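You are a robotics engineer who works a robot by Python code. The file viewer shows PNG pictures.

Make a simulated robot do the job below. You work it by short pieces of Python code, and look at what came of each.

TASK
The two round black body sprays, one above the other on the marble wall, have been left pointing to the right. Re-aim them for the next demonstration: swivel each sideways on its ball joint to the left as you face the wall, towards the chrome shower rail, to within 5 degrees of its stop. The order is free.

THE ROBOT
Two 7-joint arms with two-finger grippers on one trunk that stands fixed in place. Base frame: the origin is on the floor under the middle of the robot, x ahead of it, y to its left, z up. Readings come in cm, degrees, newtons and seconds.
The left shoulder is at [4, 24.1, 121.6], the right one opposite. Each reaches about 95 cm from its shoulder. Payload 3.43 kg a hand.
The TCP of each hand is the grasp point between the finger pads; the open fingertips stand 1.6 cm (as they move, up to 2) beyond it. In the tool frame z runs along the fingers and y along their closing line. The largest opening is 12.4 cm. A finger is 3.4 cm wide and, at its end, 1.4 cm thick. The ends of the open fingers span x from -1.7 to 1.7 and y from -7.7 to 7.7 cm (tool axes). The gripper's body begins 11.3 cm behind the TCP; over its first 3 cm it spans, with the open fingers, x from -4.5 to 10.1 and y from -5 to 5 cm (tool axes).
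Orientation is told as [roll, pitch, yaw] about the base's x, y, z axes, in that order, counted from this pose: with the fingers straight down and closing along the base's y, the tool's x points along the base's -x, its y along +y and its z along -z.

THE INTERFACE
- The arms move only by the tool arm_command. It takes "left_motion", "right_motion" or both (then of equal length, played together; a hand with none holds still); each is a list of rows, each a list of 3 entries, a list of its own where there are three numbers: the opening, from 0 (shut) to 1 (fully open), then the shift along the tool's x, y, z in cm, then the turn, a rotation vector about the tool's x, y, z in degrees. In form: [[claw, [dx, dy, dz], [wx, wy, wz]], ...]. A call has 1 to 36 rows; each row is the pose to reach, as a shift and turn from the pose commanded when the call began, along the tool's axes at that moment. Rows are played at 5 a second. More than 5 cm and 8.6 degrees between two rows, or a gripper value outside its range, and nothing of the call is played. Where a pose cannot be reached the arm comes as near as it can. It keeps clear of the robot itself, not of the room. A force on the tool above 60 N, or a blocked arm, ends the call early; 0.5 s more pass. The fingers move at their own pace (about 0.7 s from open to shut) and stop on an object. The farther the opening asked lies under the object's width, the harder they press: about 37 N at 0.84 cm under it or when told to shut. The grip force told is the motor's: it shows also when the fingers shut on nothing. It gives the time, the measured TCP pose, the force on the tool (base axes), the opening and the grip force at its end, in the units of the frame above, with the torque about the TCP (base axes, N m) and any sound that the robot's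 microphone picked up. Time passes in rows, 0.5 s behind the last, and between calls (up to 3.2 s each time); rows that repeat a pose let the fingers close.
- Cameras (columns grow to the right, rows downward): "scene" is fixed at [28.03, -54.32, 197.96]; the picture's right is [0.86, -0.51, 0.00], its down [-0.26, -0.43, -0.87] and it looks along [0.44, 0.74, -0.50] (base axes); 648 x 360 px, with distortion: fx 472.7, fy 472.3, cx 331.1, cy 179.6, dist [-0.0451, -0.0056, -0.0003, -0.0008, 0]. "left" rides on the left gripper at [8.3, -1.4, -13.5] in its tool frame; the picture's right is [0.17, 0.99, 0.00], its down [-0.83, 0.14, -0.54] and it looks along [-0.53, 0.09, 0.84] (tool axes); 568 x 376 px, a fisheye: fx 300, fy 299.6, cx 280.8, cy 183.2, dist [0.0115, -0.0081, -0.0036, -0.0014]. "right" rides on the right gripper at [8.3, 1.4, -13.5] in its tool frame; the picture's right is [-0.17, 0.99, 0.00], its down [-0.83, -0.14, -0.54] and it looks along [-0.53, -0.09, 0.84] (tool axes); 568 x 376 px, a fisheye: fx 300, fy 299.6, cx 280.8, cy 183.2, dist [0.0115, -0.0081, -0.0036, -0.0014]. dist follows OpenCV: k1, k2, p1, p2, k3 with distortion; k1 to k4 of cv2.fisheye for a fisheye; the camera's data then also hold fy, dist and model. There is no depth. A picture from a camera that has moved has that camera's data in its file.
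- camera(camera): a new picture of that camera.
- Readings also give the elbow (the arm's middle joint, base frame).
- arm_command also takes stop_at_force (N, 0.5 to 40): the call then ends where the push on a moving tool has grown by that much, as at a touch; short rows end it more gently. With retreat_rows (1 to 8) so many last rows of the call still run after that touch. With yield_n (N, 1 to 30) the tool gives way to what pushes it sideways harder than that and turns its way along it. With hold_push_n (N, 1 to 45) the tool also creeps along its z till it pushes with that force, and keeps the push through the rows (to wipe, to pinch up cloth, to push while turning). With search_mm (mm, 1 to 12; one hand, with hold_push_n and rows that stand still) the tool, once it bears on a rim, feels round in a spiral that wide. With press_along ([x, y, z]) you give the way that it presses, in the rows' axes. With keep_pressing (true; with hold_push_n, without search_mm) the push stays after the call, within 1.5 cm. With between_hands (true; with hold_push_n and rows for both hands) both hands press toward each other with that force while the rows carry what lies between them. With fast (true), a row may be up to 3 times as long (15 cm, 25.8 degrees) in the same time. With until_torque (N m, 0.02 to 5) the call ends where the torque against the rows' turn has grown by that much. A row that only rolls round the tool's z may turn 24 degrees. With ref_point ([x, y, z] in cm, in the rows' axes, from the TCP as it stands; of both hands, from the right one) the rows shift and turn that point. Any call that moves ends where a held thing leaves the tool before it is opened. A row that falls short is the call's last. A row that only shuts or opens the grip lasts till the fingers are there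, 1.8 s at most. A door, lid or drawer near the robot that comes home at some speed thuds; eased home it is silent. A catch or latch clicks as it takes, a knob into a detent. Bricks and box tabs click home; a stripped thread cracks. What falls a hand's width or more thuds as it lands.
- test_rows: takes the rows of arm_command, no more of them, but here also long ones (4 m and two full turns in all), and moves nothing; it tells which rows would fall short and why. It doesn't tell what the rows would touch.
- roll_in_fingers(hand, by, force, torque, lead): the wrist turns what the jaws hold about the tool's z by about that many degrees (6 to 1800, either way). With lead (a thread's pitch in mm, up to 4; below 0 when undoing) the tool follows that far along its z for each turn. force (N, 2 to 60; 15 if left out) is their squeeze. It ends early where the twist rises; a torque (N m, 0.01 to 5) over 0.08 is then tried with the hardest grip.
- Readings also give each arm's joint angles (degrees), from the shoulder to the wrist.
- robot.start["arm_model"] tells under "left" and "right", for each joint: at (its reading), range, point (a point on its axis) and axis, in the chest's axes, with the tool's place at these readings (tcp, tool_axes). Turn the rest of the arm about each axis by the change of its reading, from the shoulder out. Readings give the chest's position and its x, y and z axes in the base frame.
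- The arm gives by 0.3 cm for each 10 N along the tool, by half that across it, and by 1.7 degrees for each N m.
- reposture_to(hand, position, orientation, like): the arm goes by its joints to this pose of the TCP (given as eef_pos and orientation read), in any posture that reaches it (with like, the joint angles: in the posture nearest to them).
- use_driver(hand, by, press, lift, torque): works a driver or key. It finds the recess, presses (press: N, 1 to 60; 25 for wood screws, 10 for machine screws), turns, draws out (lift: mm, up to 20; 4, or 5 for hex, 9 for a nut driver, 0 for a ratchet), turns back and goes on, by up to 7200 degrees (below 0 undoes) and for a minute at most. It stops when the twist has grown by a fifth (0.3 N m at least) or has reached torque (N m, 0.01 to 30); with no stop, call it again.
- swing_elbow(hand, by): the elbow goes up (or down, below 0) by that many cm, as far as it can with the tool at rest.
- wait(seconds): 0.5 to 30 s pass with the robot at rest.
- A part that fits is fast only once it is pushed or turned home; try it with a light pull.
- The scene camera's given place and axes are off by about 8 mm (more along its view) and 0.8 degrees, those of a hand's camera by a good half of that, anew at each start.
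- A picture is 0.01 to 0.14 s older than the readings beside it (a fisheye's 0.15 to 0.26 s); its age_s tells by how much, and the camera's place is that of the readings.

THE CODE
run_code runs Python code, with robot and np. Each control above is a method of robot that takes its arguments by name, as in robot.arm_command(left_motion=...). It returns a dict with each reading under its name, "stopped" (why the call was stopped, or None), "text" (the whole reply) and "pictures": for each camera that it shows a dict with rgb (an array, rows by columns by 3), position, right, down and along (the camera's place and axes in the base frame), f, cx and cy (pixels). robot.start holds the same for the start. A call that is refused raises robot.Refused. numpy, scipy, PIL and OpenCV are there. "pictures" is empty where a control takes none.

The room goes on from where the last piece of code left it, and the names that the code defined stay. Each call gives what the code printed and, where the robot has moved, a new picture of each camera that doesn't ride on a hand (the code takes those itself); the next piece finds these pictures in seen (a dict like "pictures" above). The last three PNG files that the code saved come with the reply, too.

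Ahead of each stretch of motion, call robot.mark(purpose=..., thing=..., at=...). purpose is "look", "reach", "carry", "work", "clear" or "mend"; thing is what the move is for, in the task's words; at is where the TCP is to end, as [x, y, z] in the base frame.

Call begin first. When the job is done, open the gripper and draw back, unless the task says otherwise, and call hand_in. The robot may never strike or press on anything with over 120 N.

Request:
begin()

```text
The code runs in /workdir/runs/start0.
clock: 0.0
left_eef_pos: [42.4, 14.31, 131.18]
left_orientation: [-0.1, 0.0, 0.1]
left_wrist_force: [-0.9, -0.1, 0.5]
left_ft_torque: [-0.01, 0.01, -0.01]
left_width: 12.39
left_grasp_force: 0.1
left_joint angles: [138.7, 33.1, -100.2, 94.2, -95.5, 130.7, -164.7]
left_elbow: [25.94, 41.73, 145.54]
right_eef_pos: [42.47, -14.31, 131.11]
right_orientation: [0.1, 0.1, -0.1]
right_wrist_force: [-0.2, 0.3, 0.5]
right_ft_torque: [-0.05, 0.01, -0.01]
right_width: 12.38
right_grasp_force: 0.0
right_joint angles: [133.5, 33.6, -92.9, 94.2, -103.1, 137.1, -165.9]
right_elbow: [27.52, -41.84, 143.64]
chest position: [0.01, -0.02, 121.63]
chest axes: [[1.0, 0.0, 0.0], [0.0, 1.0, 0.0], [0.0, 0.0, 1.0]]
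at 0 s; pictures: scene
```

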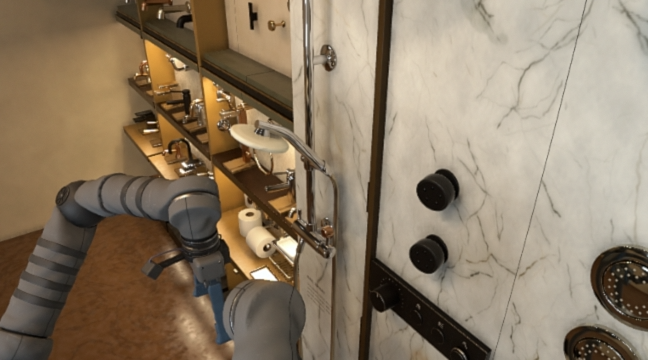

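```python
import cv2, json
from PIL import Image
print(robot.start.keys())
print(robot.start['arm_model'])
P={}
for c in ['scene','left','right']:
    r=robot.camera(camera=c)
    p=r['pictures'][c]; P[c]=p
    print(c,{k:v for k,v in p.items() if k!='rgb'})
Image.fromarray(P['scene']['rgb']).crop((360,140,520,320)).resize((960,1080),Image.BICUBIC).save('s.png')
Image.fromarray(P['left']['rgb']).resize((1136,752),Image.BICUBIC).save('l.png')
Image.fromarray(P['right']['rgb']).resize((1136,752),Image.BICUBIC).save('r.png')
```

```text
dict_keys(['stopped', 'text', 'clock', 'left_eef_pos', 'left_orientation', 'left_wrist_force', 'left_ft_torque', 'left_width', 'left_grasp_force', 'left_joint angles', 'left_elbow', 'right_eef_pos', 'right_orientation', 'right_wrist_force', 'right_ft_torque', 'right_width', 'right_grasp_force', 'right_joint angles', 'right_elbow', 'chest position', 'chest axes', 'pictures', 'arm_model'])
{'left': {'at': [138.69, 33.06, -100.19, 94.15, -95.52, 130.71, -164.72], 'range': [[-66.0, 170.0], [-23.0, 147.0], [-147.0, 147.0], [2.0, 144.0], [-164.0, 164.0], [-164.0, 164.0], [-172.0, 172.0]], 'point': [[4.0, 16.83, 0.0], [4.0, 24.12, 0.0], [10.08, 30.12, 6.92], [25.79, 41.53, 23.95], [32.37, 33.86, 28.54], [42.46, 14.35, 33.97], [42.46, 14.35, 28.47]], 'axis': [[0.0, -1.0, 0.0], [-0.7512, 0.0, 0.6601], [-0.5532, -0.5455, -0.6296], [0.6756, 0.1483, -0.7222], [-0.446, 0.8622, -0.2401], [0.2267, 0.8364, 0.4991], [-0.0002, 0.0013, 1.0]], 'slides': [False, False, False, False, False, False, False], 'tcp': [42.46, 14.32, 9.47], 'tool_axes': [[-1.0, -0.0016, -0.0002], [-0.0016, 1.0, -0.0013], [0.0002, -0.0013, -1.0]]}, 'right': {'at': [133.52, 33.56, -92.91, 94.17, -103.05, 137.11, -165.92], 'range': [[-66.0, 170.0], [-23.0, 147.0], [-147.0, 147.0], [2.0, 144.0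], [-164.0, 164.0], [-164.0, 164.0], [-172.0, 172.0]], 'point': [[4.0, -16.84, 0.0], [4.0, -24.13, 0.0], [10.64, -30.2, 6.3], [27.49, -41.77, 22.09], [33.63, -34.04, 27.16], [42.46, -14.35, 33.96], [42.46, -14.34, 28.46]], 'axis': [[0.0, -1.0, 0.0], [0.6886, 0.0, -0.7252], [0.6043, -0.5528, 0.5738], [-0.6673, 0.0424, 0.7436], [0.3902, 0.8702, 0.3007], [-0.2094, 0.841, -0.4989], [0.0001, 0.0016, -1.0]], 'slides': [False, False, False, False, False, False, False], 'tcp': [42.46, -14.31, 9.46], 'tool_axes': [[-1.0, 0.0014, -0.0001], [0.0014, 1.0, 0.0016], [0.0001, 0.0016, -1.0]]}}
scene {'position': array([ 28.03, -54.32, 197.96]), 'right': array([ 0.858 , -0.5137,  0.    ]), 'down': array([-0.2569, -0.429 , -0.866 ]), 'along': array([ 0.4449,  0.743 , -0.5   ]), 'f': 472.7, 'cx': 331.1, 'cy': 179.6, 'fy': 472.3, 'dist': array([-0.0451, -0.0056, -0.0003, -0.0008,  0.    ]), 'model': 'radial', 'age_s': 0.083}
left {'position': array([ 34.07,  12.88, 144.72]), 'right': array([-1.661e-01,  9.861e-01, -9.000e-04]), 'down': array([0.8304, 0.1403, 0.5392]), 'along': array([ 0.5318,  0.0889, -0.8422]), 'f': 300.0, 'cx': 280.8, 'cy': 183.2, 'fy': 299.6, 'dist': array([ 0.0115, -0.0081, -0.0036, -0.0014]), 'model': 'fisheye', 'age_s': 0.197}
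right {'position': array([ 34.08, -12.99, 144.51]), 'right': array([0.166 , 0.9861, 0.0016]), 'down': array([ 0.8307, -0.1407,  0.5387]), 'along': array([ 0.5314, -0.0881, -0.8425]), 'f': 300.0, 'cx': 280.8, 'cy': 183.2, 'fy': 299.6, 'dist': array([ 0.0115, -0.0081, -0.0036, -0.0014]), 'model': 'fisheye', 'age_s': 0.217}
at 0 s; pictures: s.png, l.png, r.png
```

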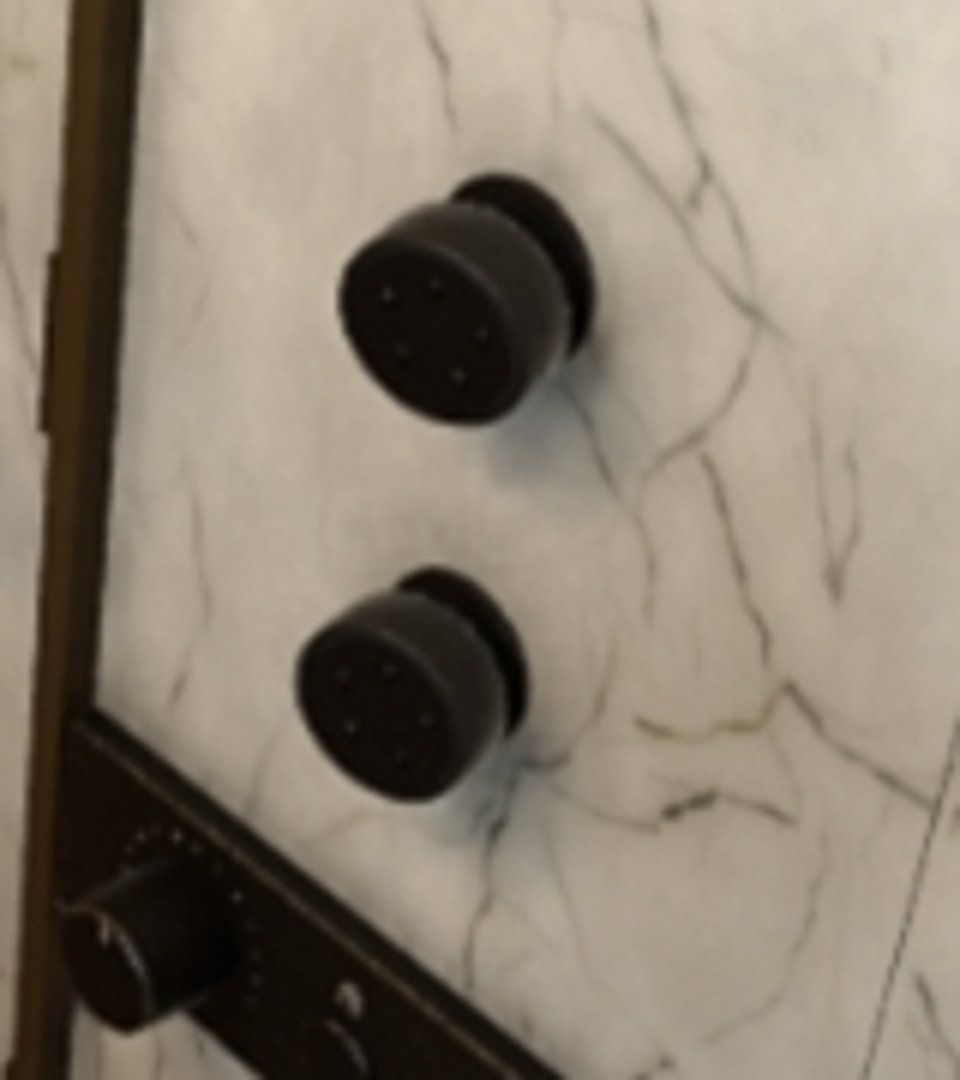

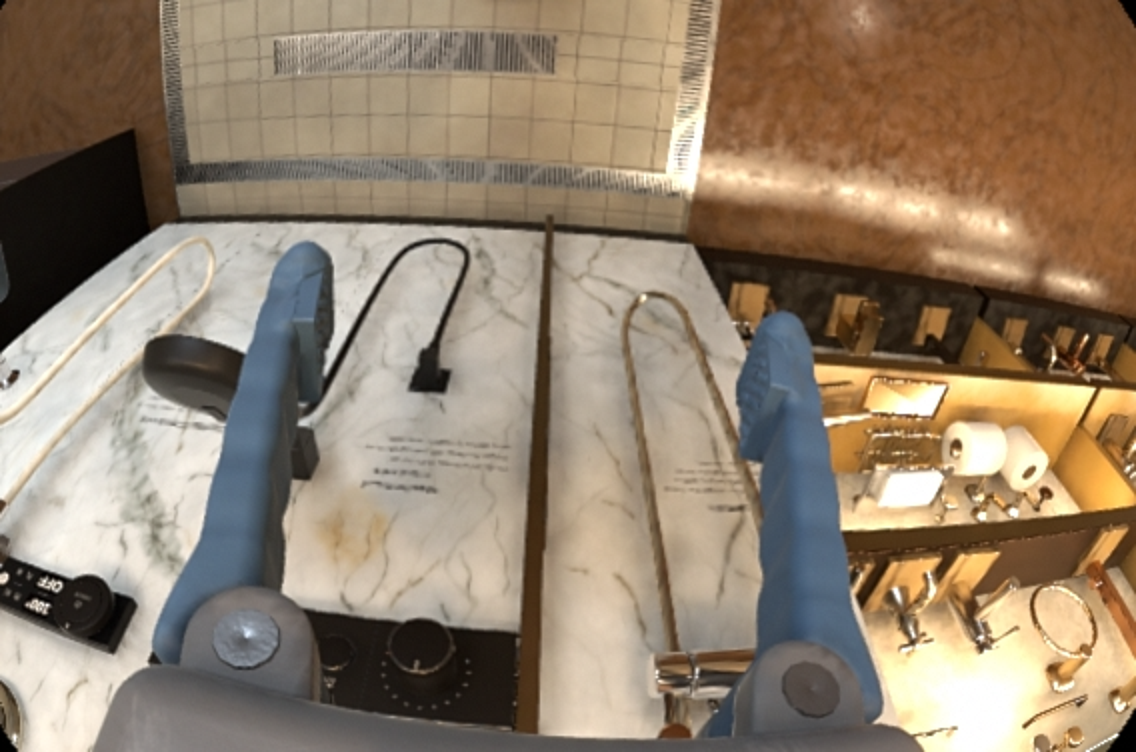

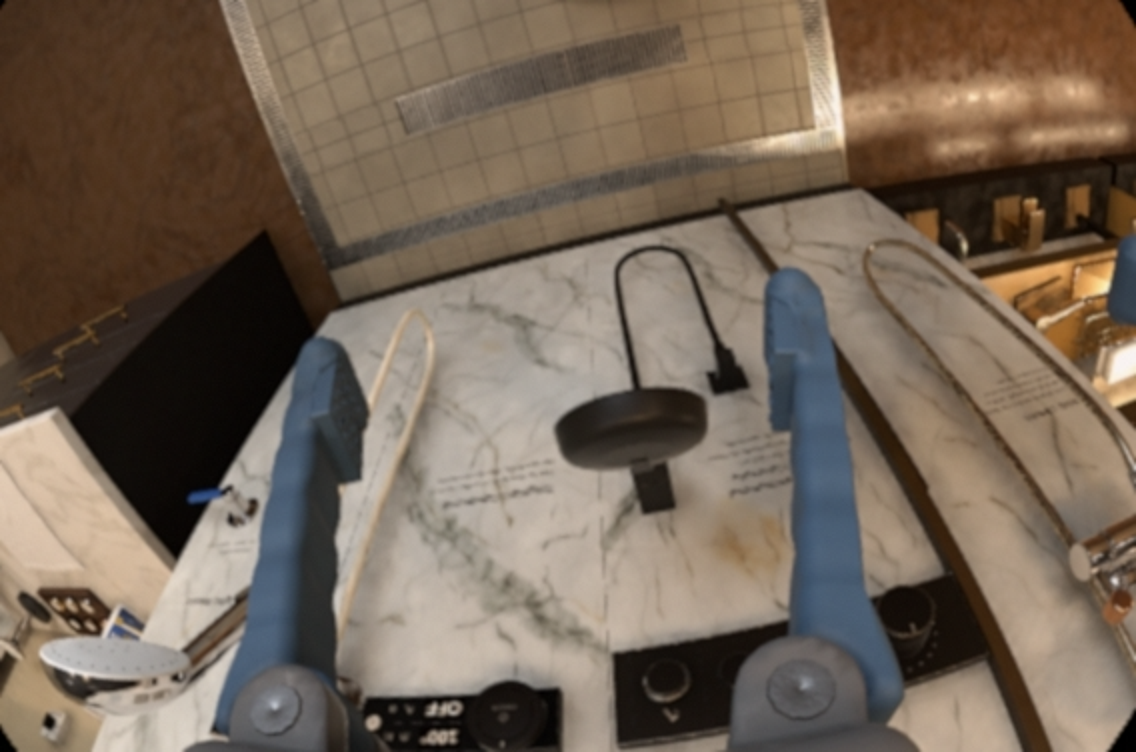

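```python
from scipy.spatial.transform import Rotation as Rot
from scipy.optimize import least_squares
def KD(p): return np.array([[p['f'],0,p['cx']],[0,p['fy'],p['cy']],[0,0,1.]]), np.array(p['dist'],float)
def RC(p):
    M=np.array([p['right'],p['down'],p['along']]).T
    u,s,vt=np.linalg.svd(M); return u@vt
def ray(p,uv):
    K,D=KD(p); a=np.array(uv,float).reshape(-1,1,2)
    n=(cv2.fisheye.undistortPoints(a,K,D) if p['model']=='fisheye' else cv2.undistortPoints(a,K,D)).reshape(-1,2)
    d=np.c_[n,np.ones(len(n))]@RC(p).T
    d/=np.linalg.norm(d,axis=1)[:,None]
    return d if np.ndim(uv)>1 else d[0]
def proj(p,X):
    K,D=KD(p); Xc=((np.atleast_2d(X)-p['position'])@RC(p)).reshape(-1,1,3)
    z=np.zeros(3)
    uv=(cv2.fisheye.projectPoints(Xc,z,z,K,D)[0] if p['model']=='fisheye' else cv2.projectPoints(Xc,z,z,K,D)[0]).reshape(-1,2)
    return uv if np.ndim(X)>1 else uv[0]
def tri(obs):
    A=np.zeros((3,3));b=np.zeros(3)
    for p,uv in obs:
        d=ray(p,uv);M=np.eye(3)-np.outer(d,d);A+=M;b+=M@p['position']
    X=np.linalg.solve(A,b)
    return X,[np.round(proj(p,X)-uv,1) for p,uv in obs]
def onx(p,uv,x):
    d=ray(p,uv);return p['position']+d*(x-p['position'][0])/d[0]
S,L,R_=P['scene'],P['left'],P['right']
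print('knob',tri([(L,(210.3,323.3)),(R_,(452.8,306.3)),(S,(376.3,300.8))]))
print('knob LR',tri([(L,(210.3,323.3)),(R_,(452.8,306.3))]))
print('outlet corner',tri([(L,(223,196)),(R_,(374,193.5))]))
print('outlet corner',tri([(L,(204.5,195)),(R_,(356.5,196.5))]))
print('wall bottom',tri([(L,(346,121.5)),(R_,(430,95))]))
print('panel corner',tri([(L,(260,316.5)),(R_,(476,287))]))
for x in (80,84,88):
    print(x,onx(S,(360+520/6,140+265/6),x),onx(S,(360+455/6,140+655/6),x),onx(S,(360+428/6,140+330/6),x-6),onx(S,(360+378/6,140+712/6),x-6))
Image.fromarray(S['rgb']).resize((1944,1080),Image.BICUBIC).save('s.png')
```

```text
knob (array([ 77.80245207,   8.66637818, 120.24992259]), [array([-0.9,  0.9]), array([-0.6, -2.1]), array([-0. , -1.2])])
knob LR (array([ 77.97288234,   8.77562867, 120.27834561]), [array([-0.3,  1.6]), array([-0.2, -1.6])])
outlet corner (array([83.13824431,  4.94069705, 78.28603084]), [array([-0.2,  1.1]), array([-0.1, -1.1])])
outlet corner (array([83.15919352, -0.15065351, 78.73241253]), [array([-0.1,  0.4]), array([-0.1, -0.4])])
wall bottom (array([76.42801781, 49.62155448, 19.18038523]), [array([-0.3,  1.1]), array([-0.1, -1.2])])
panel corner (array([ 81.68302952,  17.0342459 , 115.45682479]), [array([-0.2,  1.7]), array([-0.3, -1.6])])
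80 [ 80.          -5.53539359 157.4851966 ] [ 80.          -5.17036106 143.35314389] [ 74.          -8.2848257  158.71536972] [ 74.          -8.22499793 145.82129549]
84 [ 84.          -1.78056531 154.36995292] [ 84.          -1.38743715 139.15019172] [ 78.          -4.27915467 155.30056613] [ 78.          -4.21412109 141.28453634]
88 [ 88.           1.97426297 151.25470925] [ 88.           2.39548676 134.94723955] [ 82.          -0.27348365 151.88576254] [ 82.          -0.20324425 136.74777719]
at 0 s; pictures: s.png
```

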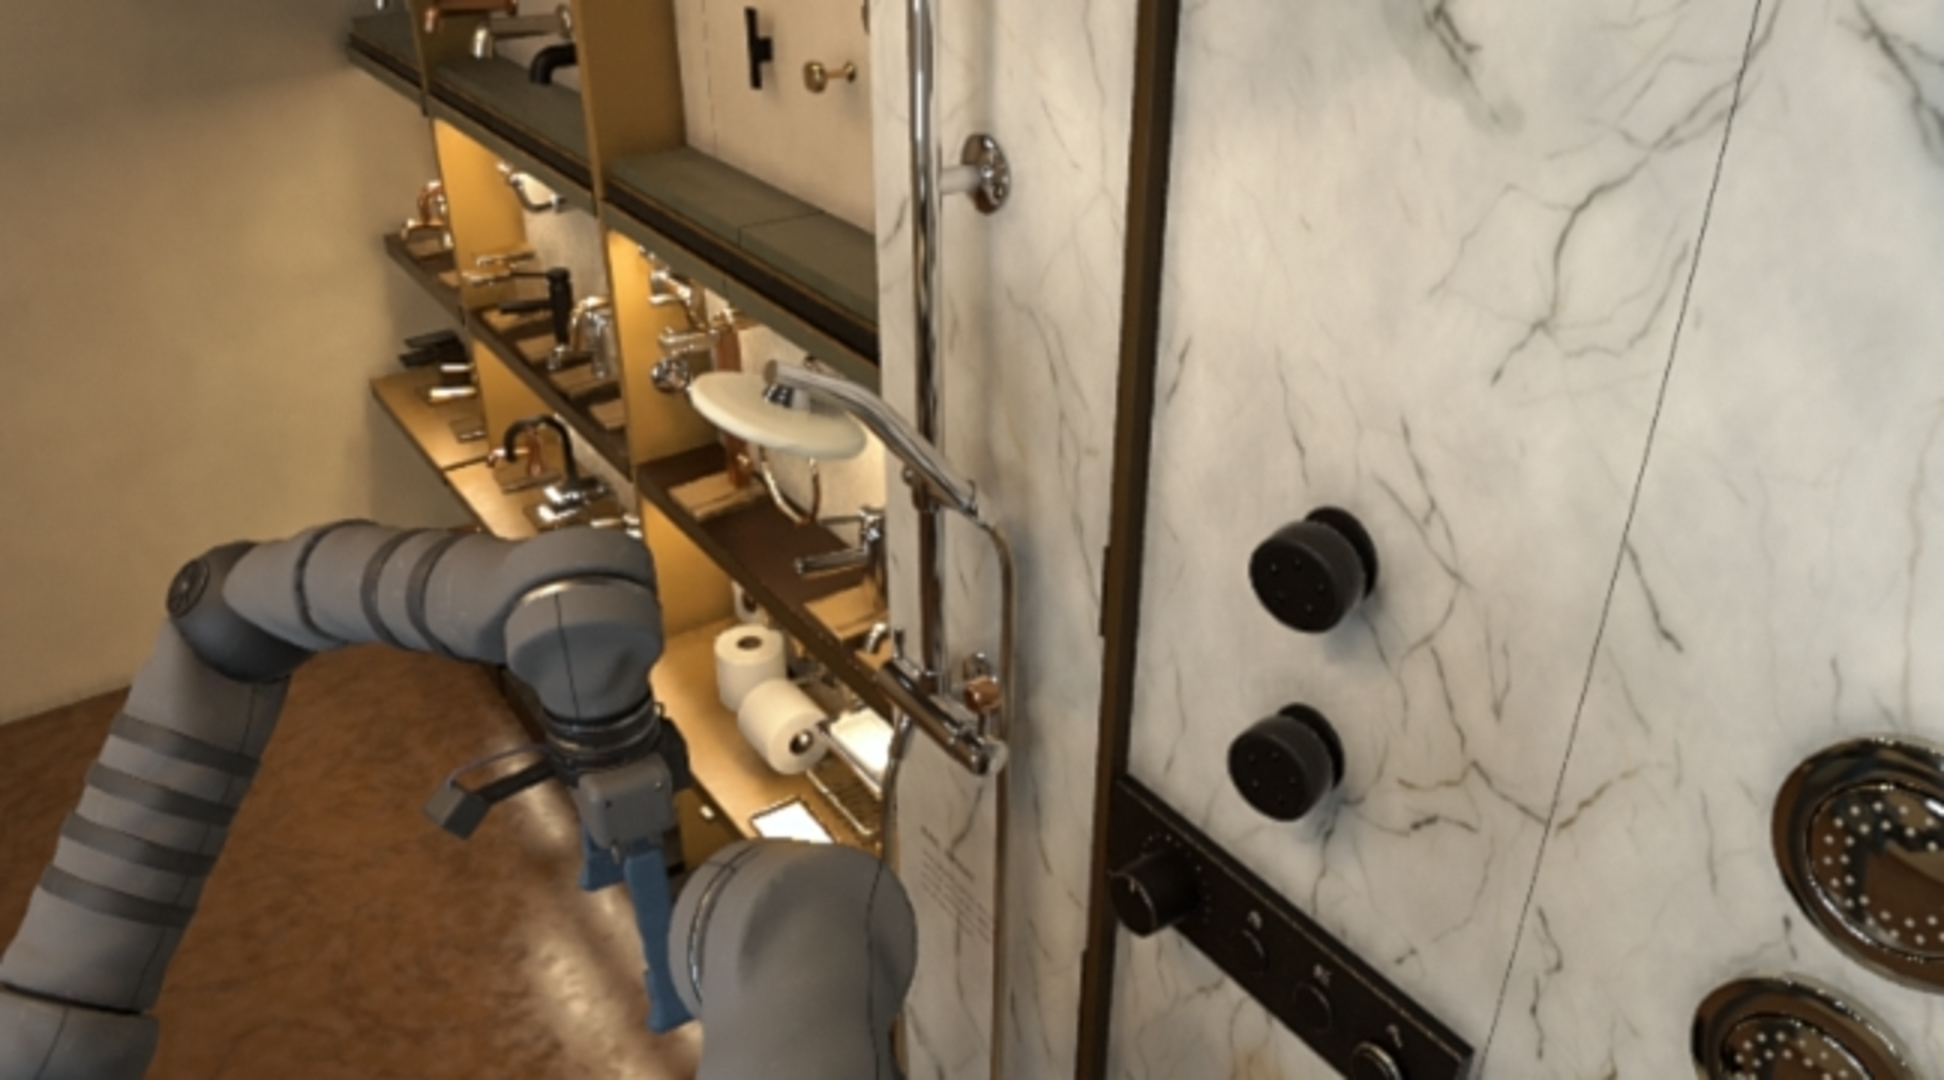

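```python
def crop(p,box,sc,gam=0.5,name=None):
    im=Image.fromarray(p['rgb']).crop(box).resize(((box[2]-box[0])*sc,(box[3]-box[1])*sc),Image.BICUBIC)
    a=(255*(np.array(im)/255.)**gam).astype(np.uint8)
    if name: Image.fromarray(a).save(name)
    return a
crop(S,(408,160,468,220),16,0.45,'a.png');crop(S,(400,224,460,284),16,0.45,'b.png')
```

```text
at 0 s; pictures: a.png, b.png
```

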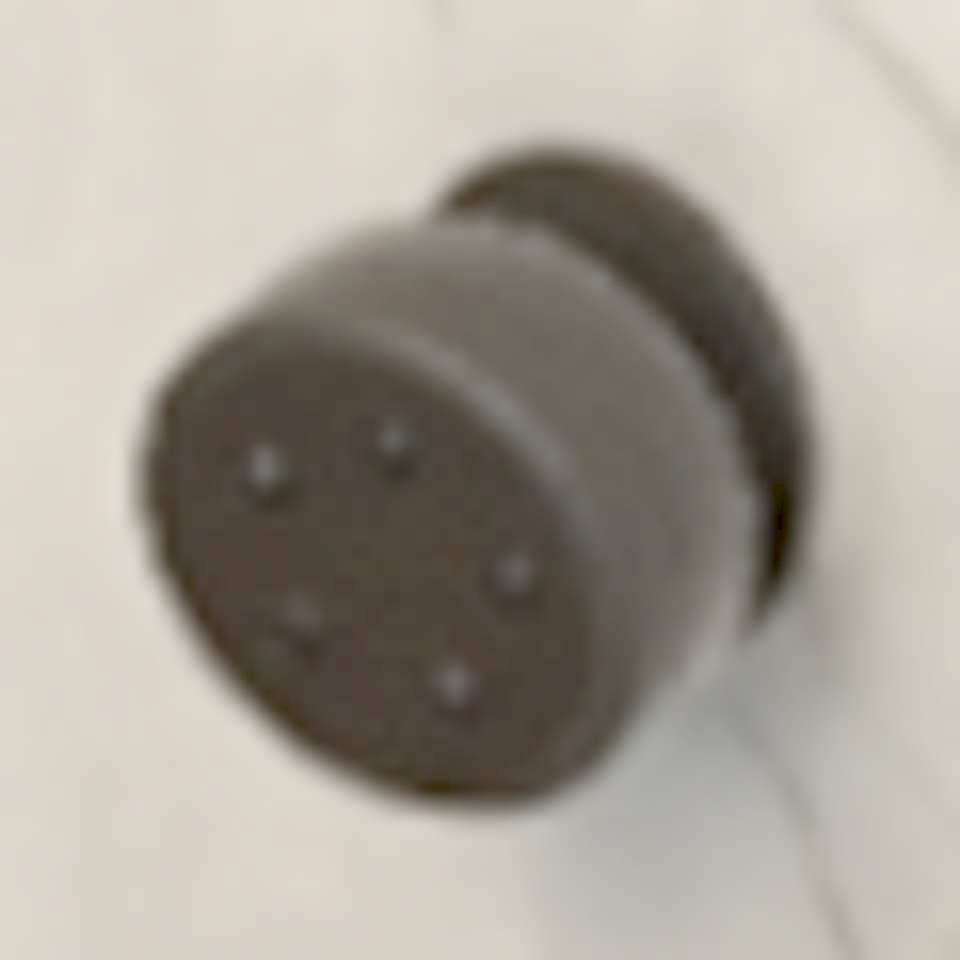

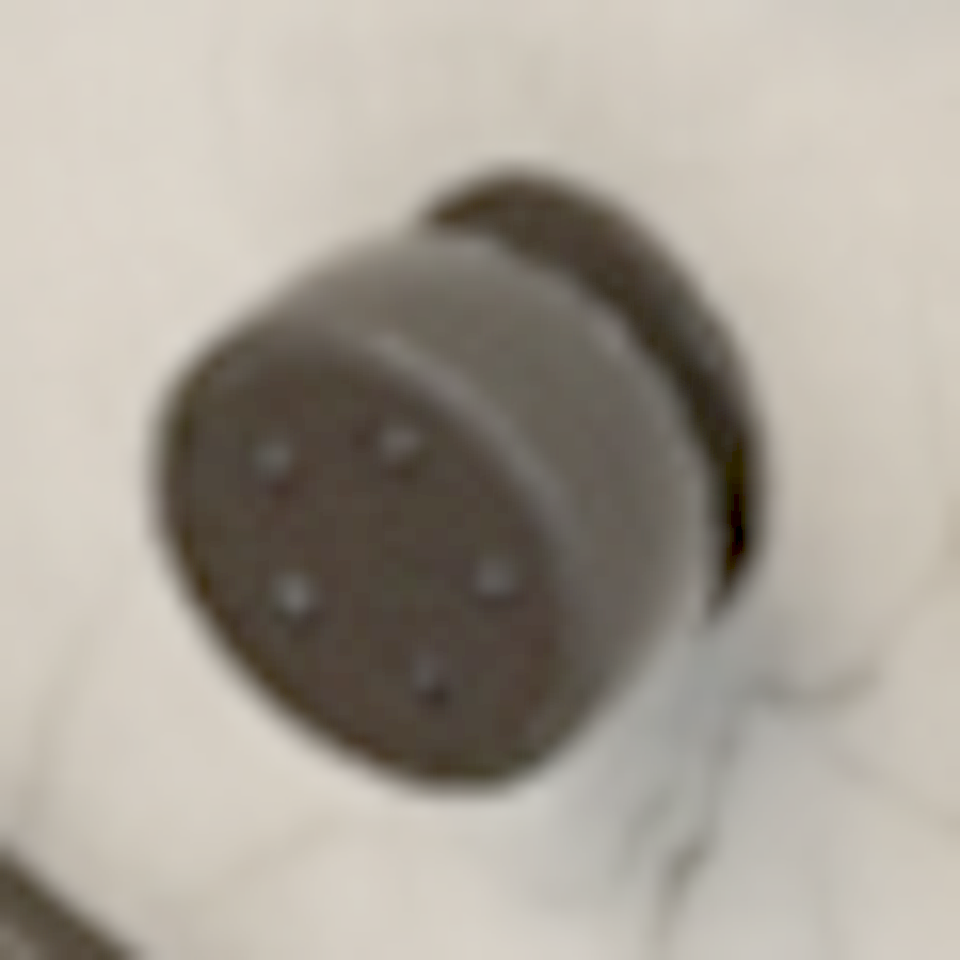

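```python
def px(pts,box,sc): return (np.array(pts,float)+.5)/sc-.5+np.array(box[:2])
bA=(408,160,468,220);bB=(400,224,460,284)
nozS=[px([(393,445),(513,575),(453,688),(300,618),(265,470)],bA,16),px([(398,445),(493,580),(428,678),(293,598),(271,462)],bB,16)]
frontS=[px([(200,350),(155,405),(137,470),(150,550),(200,650),(280,740),(380,800),(480,815),(550,797)],bA,16),px([(210,345),(165,405),(152,470),(170,570),(230,670),(310,745),(400,790),(470,797),(520,783)],bB,16)]
backS=[px([(400,222),(470,215),(550,240),(640,305),(710,390),(752,490),(752,580),(725,645)],bA,16),px([(390,240),(450,233),(530,265),(610,330),(675,415),(708,510),(705,590),(680,645)],bB,16)]
flS=[px([(470,172),(520,146),(570,143),(650,172),(730,245),(790,340),(815,440),(810,540),(790,595)],bA,16),px([(450,190),(490,167),(540,166),(620,205),(700,290),(750,380),(768,480),(755,570)],bB,16)]
def axis(yaw,pit=0):  # outward direction; yaw>0 points to left (+y)
    y,p=np.radians([yaw,pit]);return np.array([-np.cos(y)*np.cos(p),np.sin(y)*np.cos(p),np.sin(p)])
def basis(n):
    u=np.cross(n,[0,0,1.]);u/=np.linalg.norm(u);return u,np.cross(u,n)   # u ~ +y, v ~ +z
def circ(c,n,r,N=360,ph=0):
    u,v=basis(n);t=np.linspace(0,2*np.pi,N,endpoint=False)+ph
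    return c+r*(np.outer(np.cos(t),v)-np.outer(np.sin(t),u))
def cd(p,pts,c,n,r):
    uv=proj(p,circ(c,n,r,120)).astype(np.float64)
    a=uv;b=np.roll(uv,-1,0);d=b-a
    out=[]
    cen=uv.mean(0)
    for q in pts:
        t=np.clip(((q-a)*d).sum(1)/(d*d).sum(1),0,1);f=a+t[:,None]*d
        e=np.linalg.norm(f-q,axis=1);i=e.argmin()
        out.append(e[i]*np.sign((q-f[i])@(f[i]-cen)))
    return np.array(out)
def res(v):
    y0,z0,y1,z1,a0,a1,dp,Lf,Lb,r,rf,rn,ph0,ph1=v
    o=[]
    for i,(y,z,a,ph) in enumerate([(y0,z0,a0,ph0),(y1,z1,a1,ph1)]):
        W=np.array([83.5,y,z]);Pv=W-[dp,0,0];n=axis(a)
        o+=list(cd(S,frontS[i],Pv+n*Lf,n,r))+list(cd(S,backS[i],Pv+n*Lb,n,r))+list(cd(S,flS[i],W,axis(0),rf))
        o+=list((proj(S,circ(Pv+n*(Lf+.3),n,rn,5,ph))-nozS[i]).ravel())
    return np.array(o)
f=least_squares(res,[-2,155,-2,140,-15,-15,2,4,1,3.3,3.3,1.8,0,0]);print(f.x.round(2),np.std(f.fun))
print(np.sqrt(np.diag(np.linalg.inv(f.jac.T@f.jac)))*np.std(f.fun))
```

```text
[-2.0800e+00  1.5437e+02 -1.9400e+00  1.3985e+02 -1.9380e+01 -1.9150e+01
  1.3600e+00  2.7800e+00  8.1000e-01  3.2400e+00  3.1800e+00  1.6000e+00
  2.0000e-02  6.0000e-02] 0.3914212449322618
[0.04482583 0.0644842  0.04703573 0.08156281 1.02221124 0.98403495
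 0.16008123 0.21237534 0.21760819 0.02331436 0.04714805 0.02583912
 0.02165051 0.0242261 ]
at 0 s; pictures: none, as the robot has not moved
```

```python
R0=np.diag([-1.,1,-1])
def ori2R(o): return Rot.from_euler('xyz',o,degrees=True).as_matrix()@R0
def R2ori(R): return Rot.from_matrix(R@R0.T).as_euler('xyz',degrees=True)
def toolR(yaw,cam):  # tool z along -axis(yaw); cam=+1: camera on the left (+y)
    z=-axis(yaw);u,v=basis(axis(yaw));x=u*cam;return np.array([x,np.cross(z,x),z]).T
def mkrows(p0,Rc,poses):
    return [[float(g),(Rc.T@(np.array(p)-p0)).tolist(),Rot.from_matrix(Rc.T@R).as_rotvec(degrees=True).tolist()] for g,p,R in poses]
st=robot.start
print(basis(axis(0)))
for hand in ['right','left']:
  p0=np.array(st[hand+'_eef_pos']);Rc=ori2R(st[hand+'_orientation'])
  for cam in (1,-1):
    for order in ([139.85,154.4],[154.4,139.85]):
        poses=[]
        for z in order:
            Pv=np.array([82.1,-2,z])
            poses+=[(1,Pv+axis(-19)*12,toolR(-19,cam)),(1,Pv+axis(-19)*2,toolR(-19,cam)),(1,Pv+axis(5)*2,toolR(5,cam)),(1,Pv+axis(28)*2,toolR(28,cam)),(1,Pv+axis(28)*9,toolR(28,cam))]
        r=robot.test_rows(**{hand+'_motion':mkrows(p0,Rc,poses)})
        print(hand,cam,order,r['text'])
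```

```text
(array([ 0.,  1., -0.]), array([0., 0., 1.]))
right 1 [139.85, 154.4] right hand would fall short: row 1, 2, 5, 6, 7, 8, 9, 10 (row 1: joint 5 at its end (1 is at the shoulder); short by 0.5 cm and 2.0 degrees; no clear posture reaches the last pose from here; it does with the tool turned by [0.0, 0.0, 15.0] degrees about the base axes)
right 1 [154.4, 139.85] right hand would fall short: row 4, 5, 6, 7, 10 (row 4: the arm is stretched; short by 0.3 cm and 7.0 degrees; another posture of the arm reaches the last pose)
right -1 [139.85, 154.4] right hand would fall short: row 1, 2, 4, 5, 6, 7, 8, 9, 10 (row 1: joint 7 at its end (1 is at the shoulder); short by 26.5 cm and 114.0 degrees; no clear posture reaches the last pose from here; it does with the tool turned by [0.0, 0.0, 15.0] degrees about the base axes)
right -1 [154.4, 139.85] right hand would fall short: row 1, 2, 3, 4, 5, 6, 7, 9, 10 (row 1: joint 7 at its end (1 is at the shoulder); short by 33.9 cm and 118.0 degrees; another posture of the arm reaches the last pose)
left 1 [139.85, 154.4] left hand would fall short: row 1, 2, 3, 4, 5, 6, 7, 8, 9 (row 1: joint 7 at its end (1 is at the shoulder); short by 31.1 cm and 95.0 degrees; another posture of the arm reaches the last pose)
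left 1 [154.4, 139.85] left hand would fall short: row 1, 2, 3, 4, 5, 6, 7, 8, 9, 10 (row 1: joint 7 at its end (1 is at the shoulder); short by 38.2 cm and 100.0 degrees; another posture of the arm reaches the last pose)
left -1 [139.85, 154.4] left hand would fall short: row 1, 2, 3, 6, 7 (row 1: the arm would meet the other arm; short by 6.8 cm and 25.0 degrees; another posture of the arm reaches the last pose)
left -1 [154.4, 139.85] left hand would fall short: row 1, 2, 3, 6, 7 (row 1: the arm would meet the other arm; short by 7.1 cm and 22.0 degrees; another posture of the arm reaches the last pose)
at 0 s; pictures: scene
```

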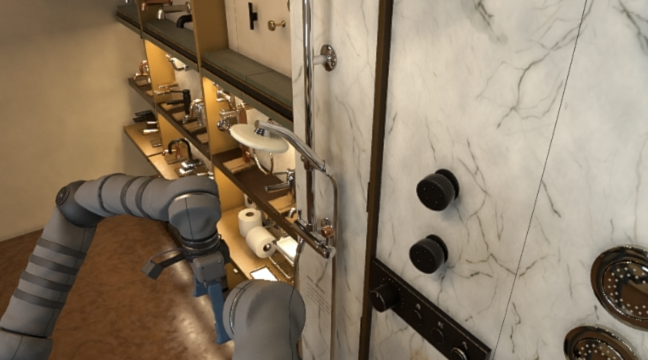

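```python
hand='right';cam=1
p0=np.array(st[hand+'_eef_pos']);Rc=ori2R(st[hand+'_orientation'])
for off in (-8,-12,-16):
    for order in ([154.4,139.85],[139.85,154.4]):
        poses=[]
        for z in order:
            Pv=np.array([82.1,-2,z])
            g=lambda a,b=0:(1,Pv+axis(a)*2+axis(a+off)*b,toolR(a+off,cam))
            poses+=[g(-19,7),g(-19),g(5),g(20),g(25),g(30),g(25,6)]
        r=robot.test_rows(**{hand+'_motion':mkrows(p0,Rc,poses)})
        print(off,order,r['text'])
print({k:v for k,v in r.items() if k!='pictures'})
AM=st['arm_model']['right'];CH=np.array(st['chest position'])
def fk(q,AM=AM):
    T=np.eye(4);pts=[]
    for i in range(7):
        a=np.array(AM['axis'][i]);a/=np.linalg.norm(a);p=np.array(AM['point'][i])
        pts.append((T@np.r_[p,1])[:3]+CH)
        Ri=Rot.from_rotvec(a*np.radians(q[i]-AM['at'][i])).as_matrix();Ti=np.eye(4);Ti[:3,:3]=Ri;Ti[:3,3]=p-Ri@p;T=T@Ti
    return (T@np.r_[AM['tcp'],1])[:3]+CH,T[:3,:3]@np.array(AM['tool_axes']).T,np.array(pts)
def ik(p,R,q0,w=0.002):
    lo,hi=np.array(AM['range']).T
    def e(q):
        a,b,_=fk(q);return np.r_[a-p,Rot.from_matrix(b@R.T).as_rotvec(degrees=True)*.4,(q-q0)*w]
    s=least_squares(e,np.clip(q0,lo+.01,hi-.01),bounds=(lo,hi));return s.x,np.linalg.norm(s.fun[:6])
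off=-12;q=np.array(AM['at']);pp,RR=p0,Rc
for z in (154.4,139.85):
    Pv=np.array([82.1,-2,z])
    for _,p,R in [g(-19,7),g(-19),g(5),g(25),g(25,6)]:
        rv=Rot.from_matrix(R@RR.T).as_rotvec()
        for t in np.linspace(0,1,9)[1:]:
            q,e=ik(pp+(p-pp)*t,Rot.from_rotvec(rv*t).as_matrix()@RR,q)
        pp,RR=p,R
        print(p.round(1),q.round(0),round(e,2),fk(q)[2][3].round(0))
```

```text
-8 [154.4, 139.85] every row is in reach
-8 [139.85, 154.4] every row is in reach
-12 [154.4, 139.85] every row is in reach
-12 [139.85, 154.4] every row is in reach
-16 [154.4, 139.85] every row is in reach
-16 [139.85, 154.4] every row is in reach
{'stopped': None, 'text': 'every row is in reach', 'every row is in reach': ''}
[ 74.2  -6.3 154.4] [ 104.   25.  -54.   75. -136.   56.  -81.] 0.0 [ 37. -37. 132.]
[ 80.2  -2.7 154.4] [ 105.   14.  -54.   55. -131.   49.  -90.] 0.0 [ 38. -30. 133.]
[ 80.1  -1.8 154.4] [ 113.    8.  -71.   58. -164.   65.  -56.] 0.0 [ 37. -27. 137.]
[ 80.3  -1.2 154.4] [ 123.   -6.  -93.   38. -164.   76.  -45.] 0.0 [ 34. -17. 141.]
[ 74.4   0.2 154.4] [ 129.   -1.  -98.   58. -164.   88.  -41.] 0.0 [ 33. -21. 144.]
[ 74.2  -6.3 139.8] [ 109.   38.  -89.   93. -148.   33.  -35.] 0.0 [ 33. -44. 132.]
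[ 80.2  -2.7 139.8] [ 109.   28.  -91.   76. -143.   26.  -38.] 0.0 [ 36. -38. 133.]
[ 80.1  -1.8 139.8] [ 125.   14. -114.   78. -164.   56.   -8.] 0.0 [ 34. -31. 141.]
[ 80.3  -1.2 139.8] [ 126.   -1. -121.   65. -159.   78.  -14.] 0.0 [ 34. -21. 142.]
[ 74.4   0.2 139.8] [ 133.    0. -121.   78. -160.   86.  -11.] 0.0 [ 32. -22. 145.]
at 0 s; pictures: scene
```

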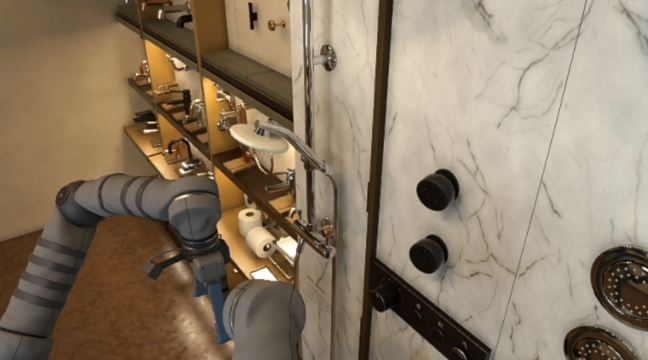

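```python
OFF=-12
cur={'p':np.array(st['right_eef_pos']),'R':ori2R(st['right_orientation']),'g':1.0}
def ease(n): 
    t=np.linspace(0,1,n+1)[1:];return t*t*(3-2*t)
def seg(a,b,ts):
    (g0,p0,Ra),(g1,p1,Rb)=a,b;rv=Rot.from_matrix(Rb@Ra.T).as_rotvec()
    return [(g0+(g1-g0)*t,p0+(p1-p0)*t,Rot.from_rotvec(rv*t).as_matrix()@Ra) for t in ts]
def now(): return (cur['g'],cur['p'],cur['R'])
def test(poses): return robot.test_rows(right_motion=mkrows(cur['p'],cur['R'],poses))['text']
def go(poses,**kw):
    r=robot.arm_command(right_motion=mkrows(cur['p'],cur['R'],poses),**kw)
    cur['g'],cur['p'],cur['R']=poses[-1]
    if r['stopped'] or 'yield_n' in kw:
        cur['p']=np.array(r['right_eef_pos']);cur['R']=ori2R(r['right_orientation'])
    print('\n'.join(l for l in r['text'].splitlines() if not l.startswith(('left','chest'))));return r
Pv=np.array([82.1,-2,154.4])
tgt=(0.82,Pv+axis(-19)*2+axis(-19+OFF)*8,toolR(-19+OFF,1))
ang=np.degrees(Rot.from_matrix(tgt[2]@cur['R'].T).magnitude());n=int(np.ceil(ang*1.5/8.2));print(ang,n)
poses=seg(now(),tgt,ease(n));t=test(poses);print(t)
if t.startswith('every'):
    robot.mark(purpose='reach',thing='upper body spray',at=tgt[1].tolist())
    r=go(poses)
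    H1=robot.camera(camera='right')['pictures']['right']
    crop(H1,(0,0,568,376),2,0.7,'r.png')
```

```text
103.95486927961703 20
every row is in reach
clock: 4.8
right_eef_pos: [73.29, -6.73, 154.34]
right_orientation: [90.0, -0.1, -59.0]
right_wrist_force: [0.4, -0.7, 0.6]
right_ft_torque: [-0.01, 0.03, 0.02]
right_width: 10.08
right_grasp_force: 0.2
right_joint angles: [104.5, 26.5, -55.8, 77.2, -135.2, 56.4, -79.2]
right_elbow: [36.55, -38.37, 131.83]
right joints allow a turn about the tool's z of: [280.0, -210.0]
at 5 s; pictures: scene, r.png
```

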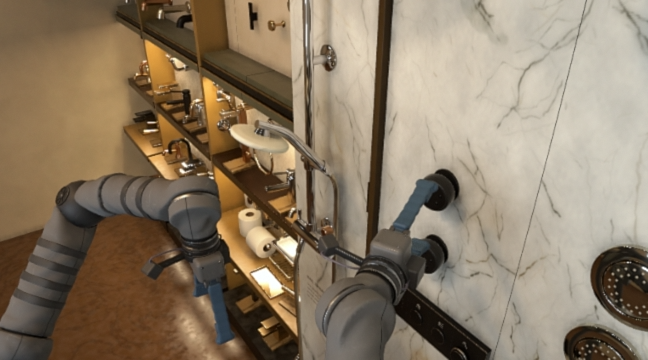

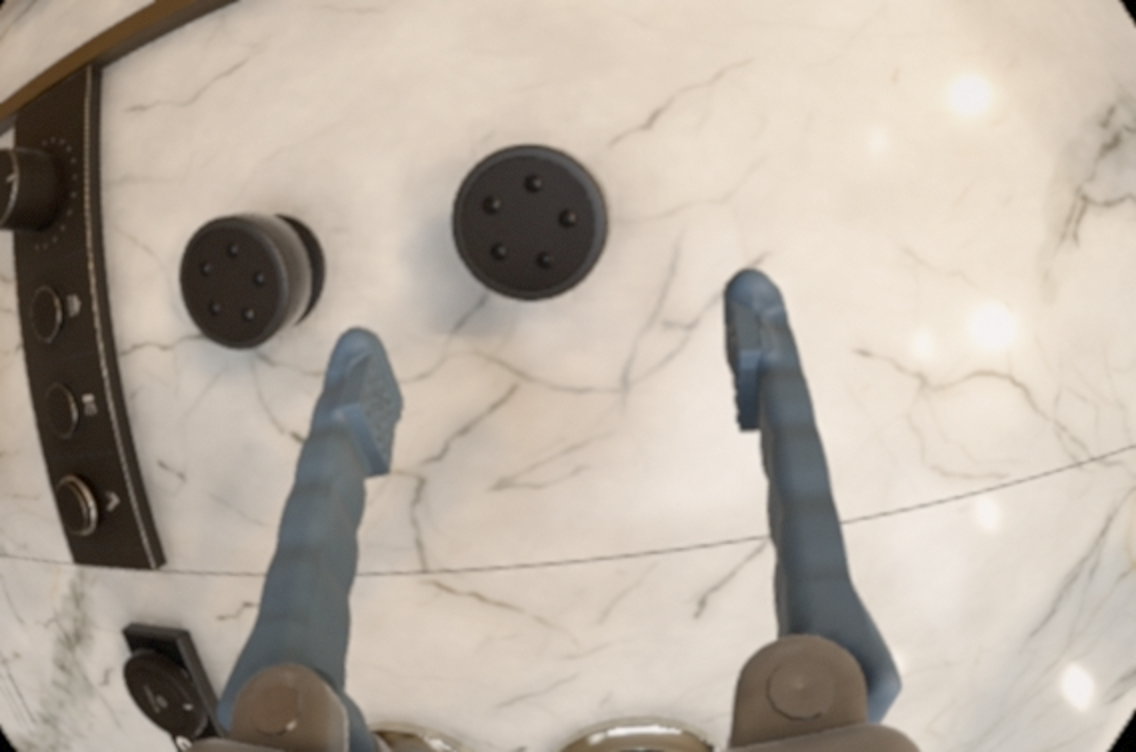

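```python
b1=(215,61,315,161);b2=(76,90,176,190)
crop(H1,b1,10,0.5,'a.png');crop(H1,b2,10,0.5,'b.png');S1=seen['scene'];crop(S1,(300,150,480,300),6,0.6,'s.png')
print({k:v for k,v in H1.items() if k!='rgb'})
```

```text
{'position': array([ 57.35,  -6.56, 155.68]), 'right': array([ 0.0848, -0.1393,  0.9867]), 'down': array([-0.0349, -0.99  , -0.1368]), 'along': array([ 0.9958, -0.0229, -0.0887]), 'f': 300.0, 'cx': 280.8, 'cy': 183.2, 'fy': 299.6, 'dist': array([ 0.0115, -0.0081, -0.0036, -0.0014]), 'model': 'fisheye', 'age_s': 0.213}
at 5 s; pictures: a.png, b.png, s.png
```

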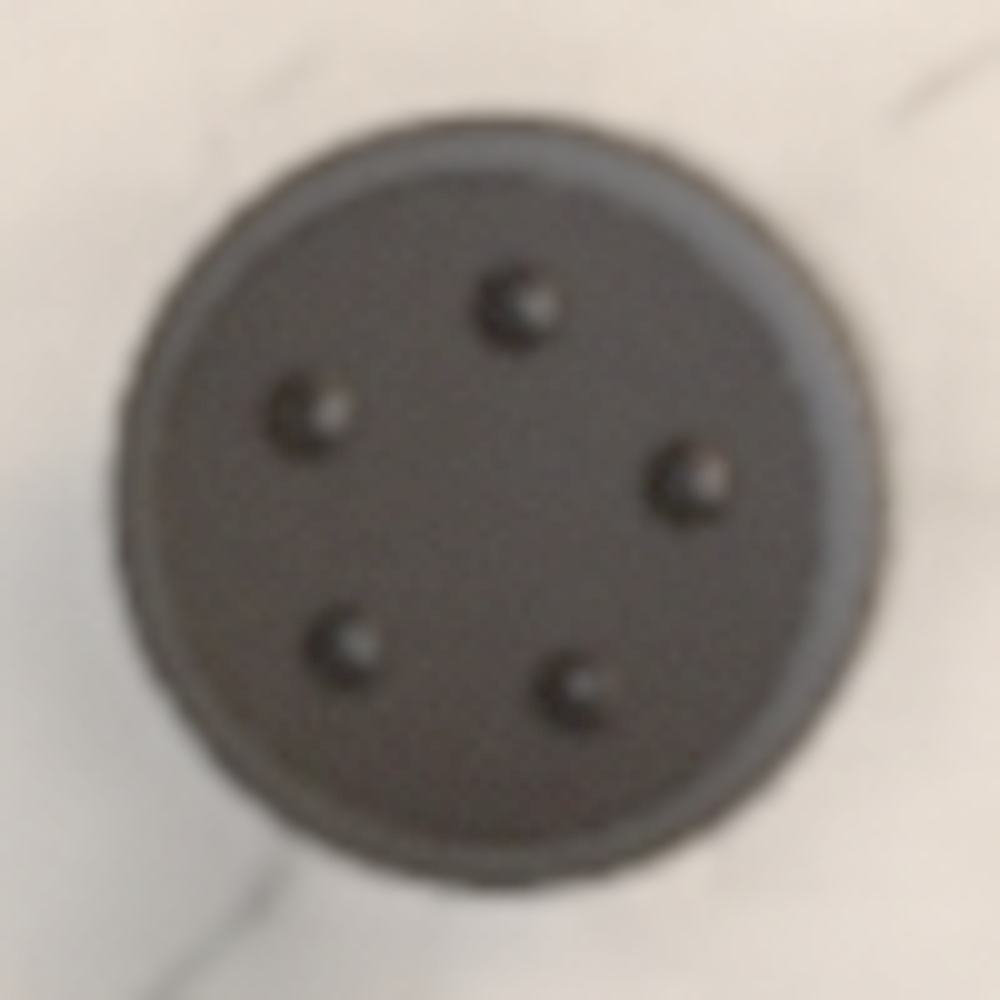

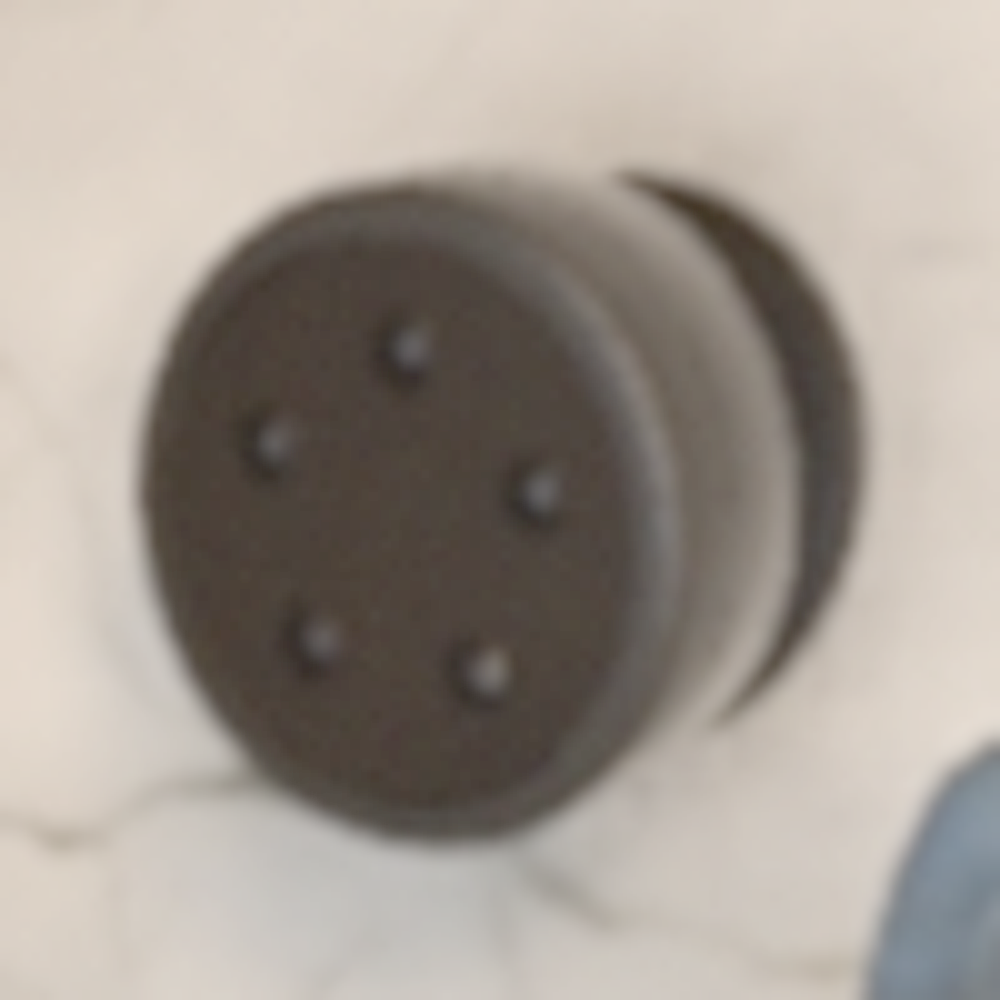

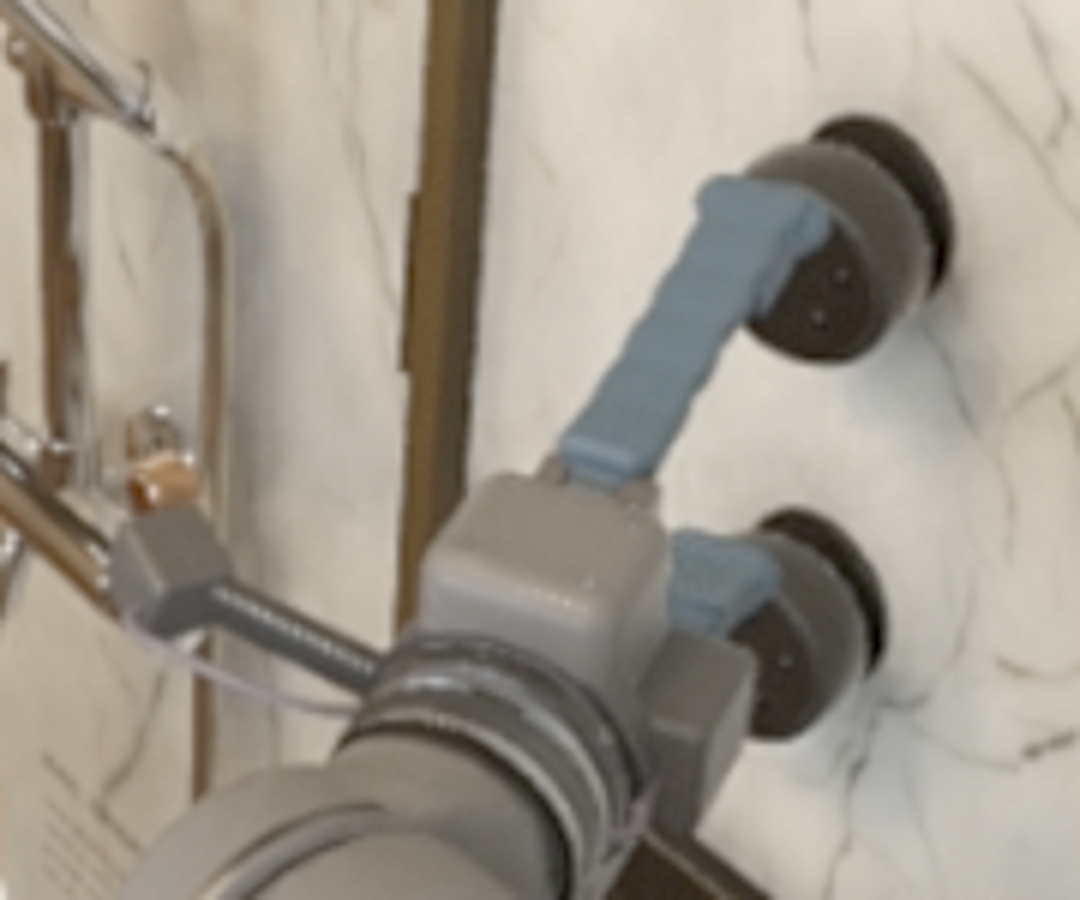

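```python
def rect(p,x,ys,zs):
    Y,Z=np.meshgrid(ys,zs);X=np.c_[np.full(Y.size,x),Y.ravel(),Z.ravel()]
    uv=proj(p,X).astype(np.float32).reshape(*Y.shape,2)
    return cv2.remap(p['rgb'],uv[...,0],uv[...,1],cv2.INTER_CUBIC)
ys=np.arange(20,-40,-.1);zs=np.arange(185,105,-.1)
RI=[rect(p,83.3,ys,zs) for p in (S,H1,R_)]
Image.fromarray(np.hstack(RI)).save('a.png')
crop(H1,(140,110,420,260),5,0.8,'b.png')
```

```text
at 5 s; pictures: a.png, b.png
```

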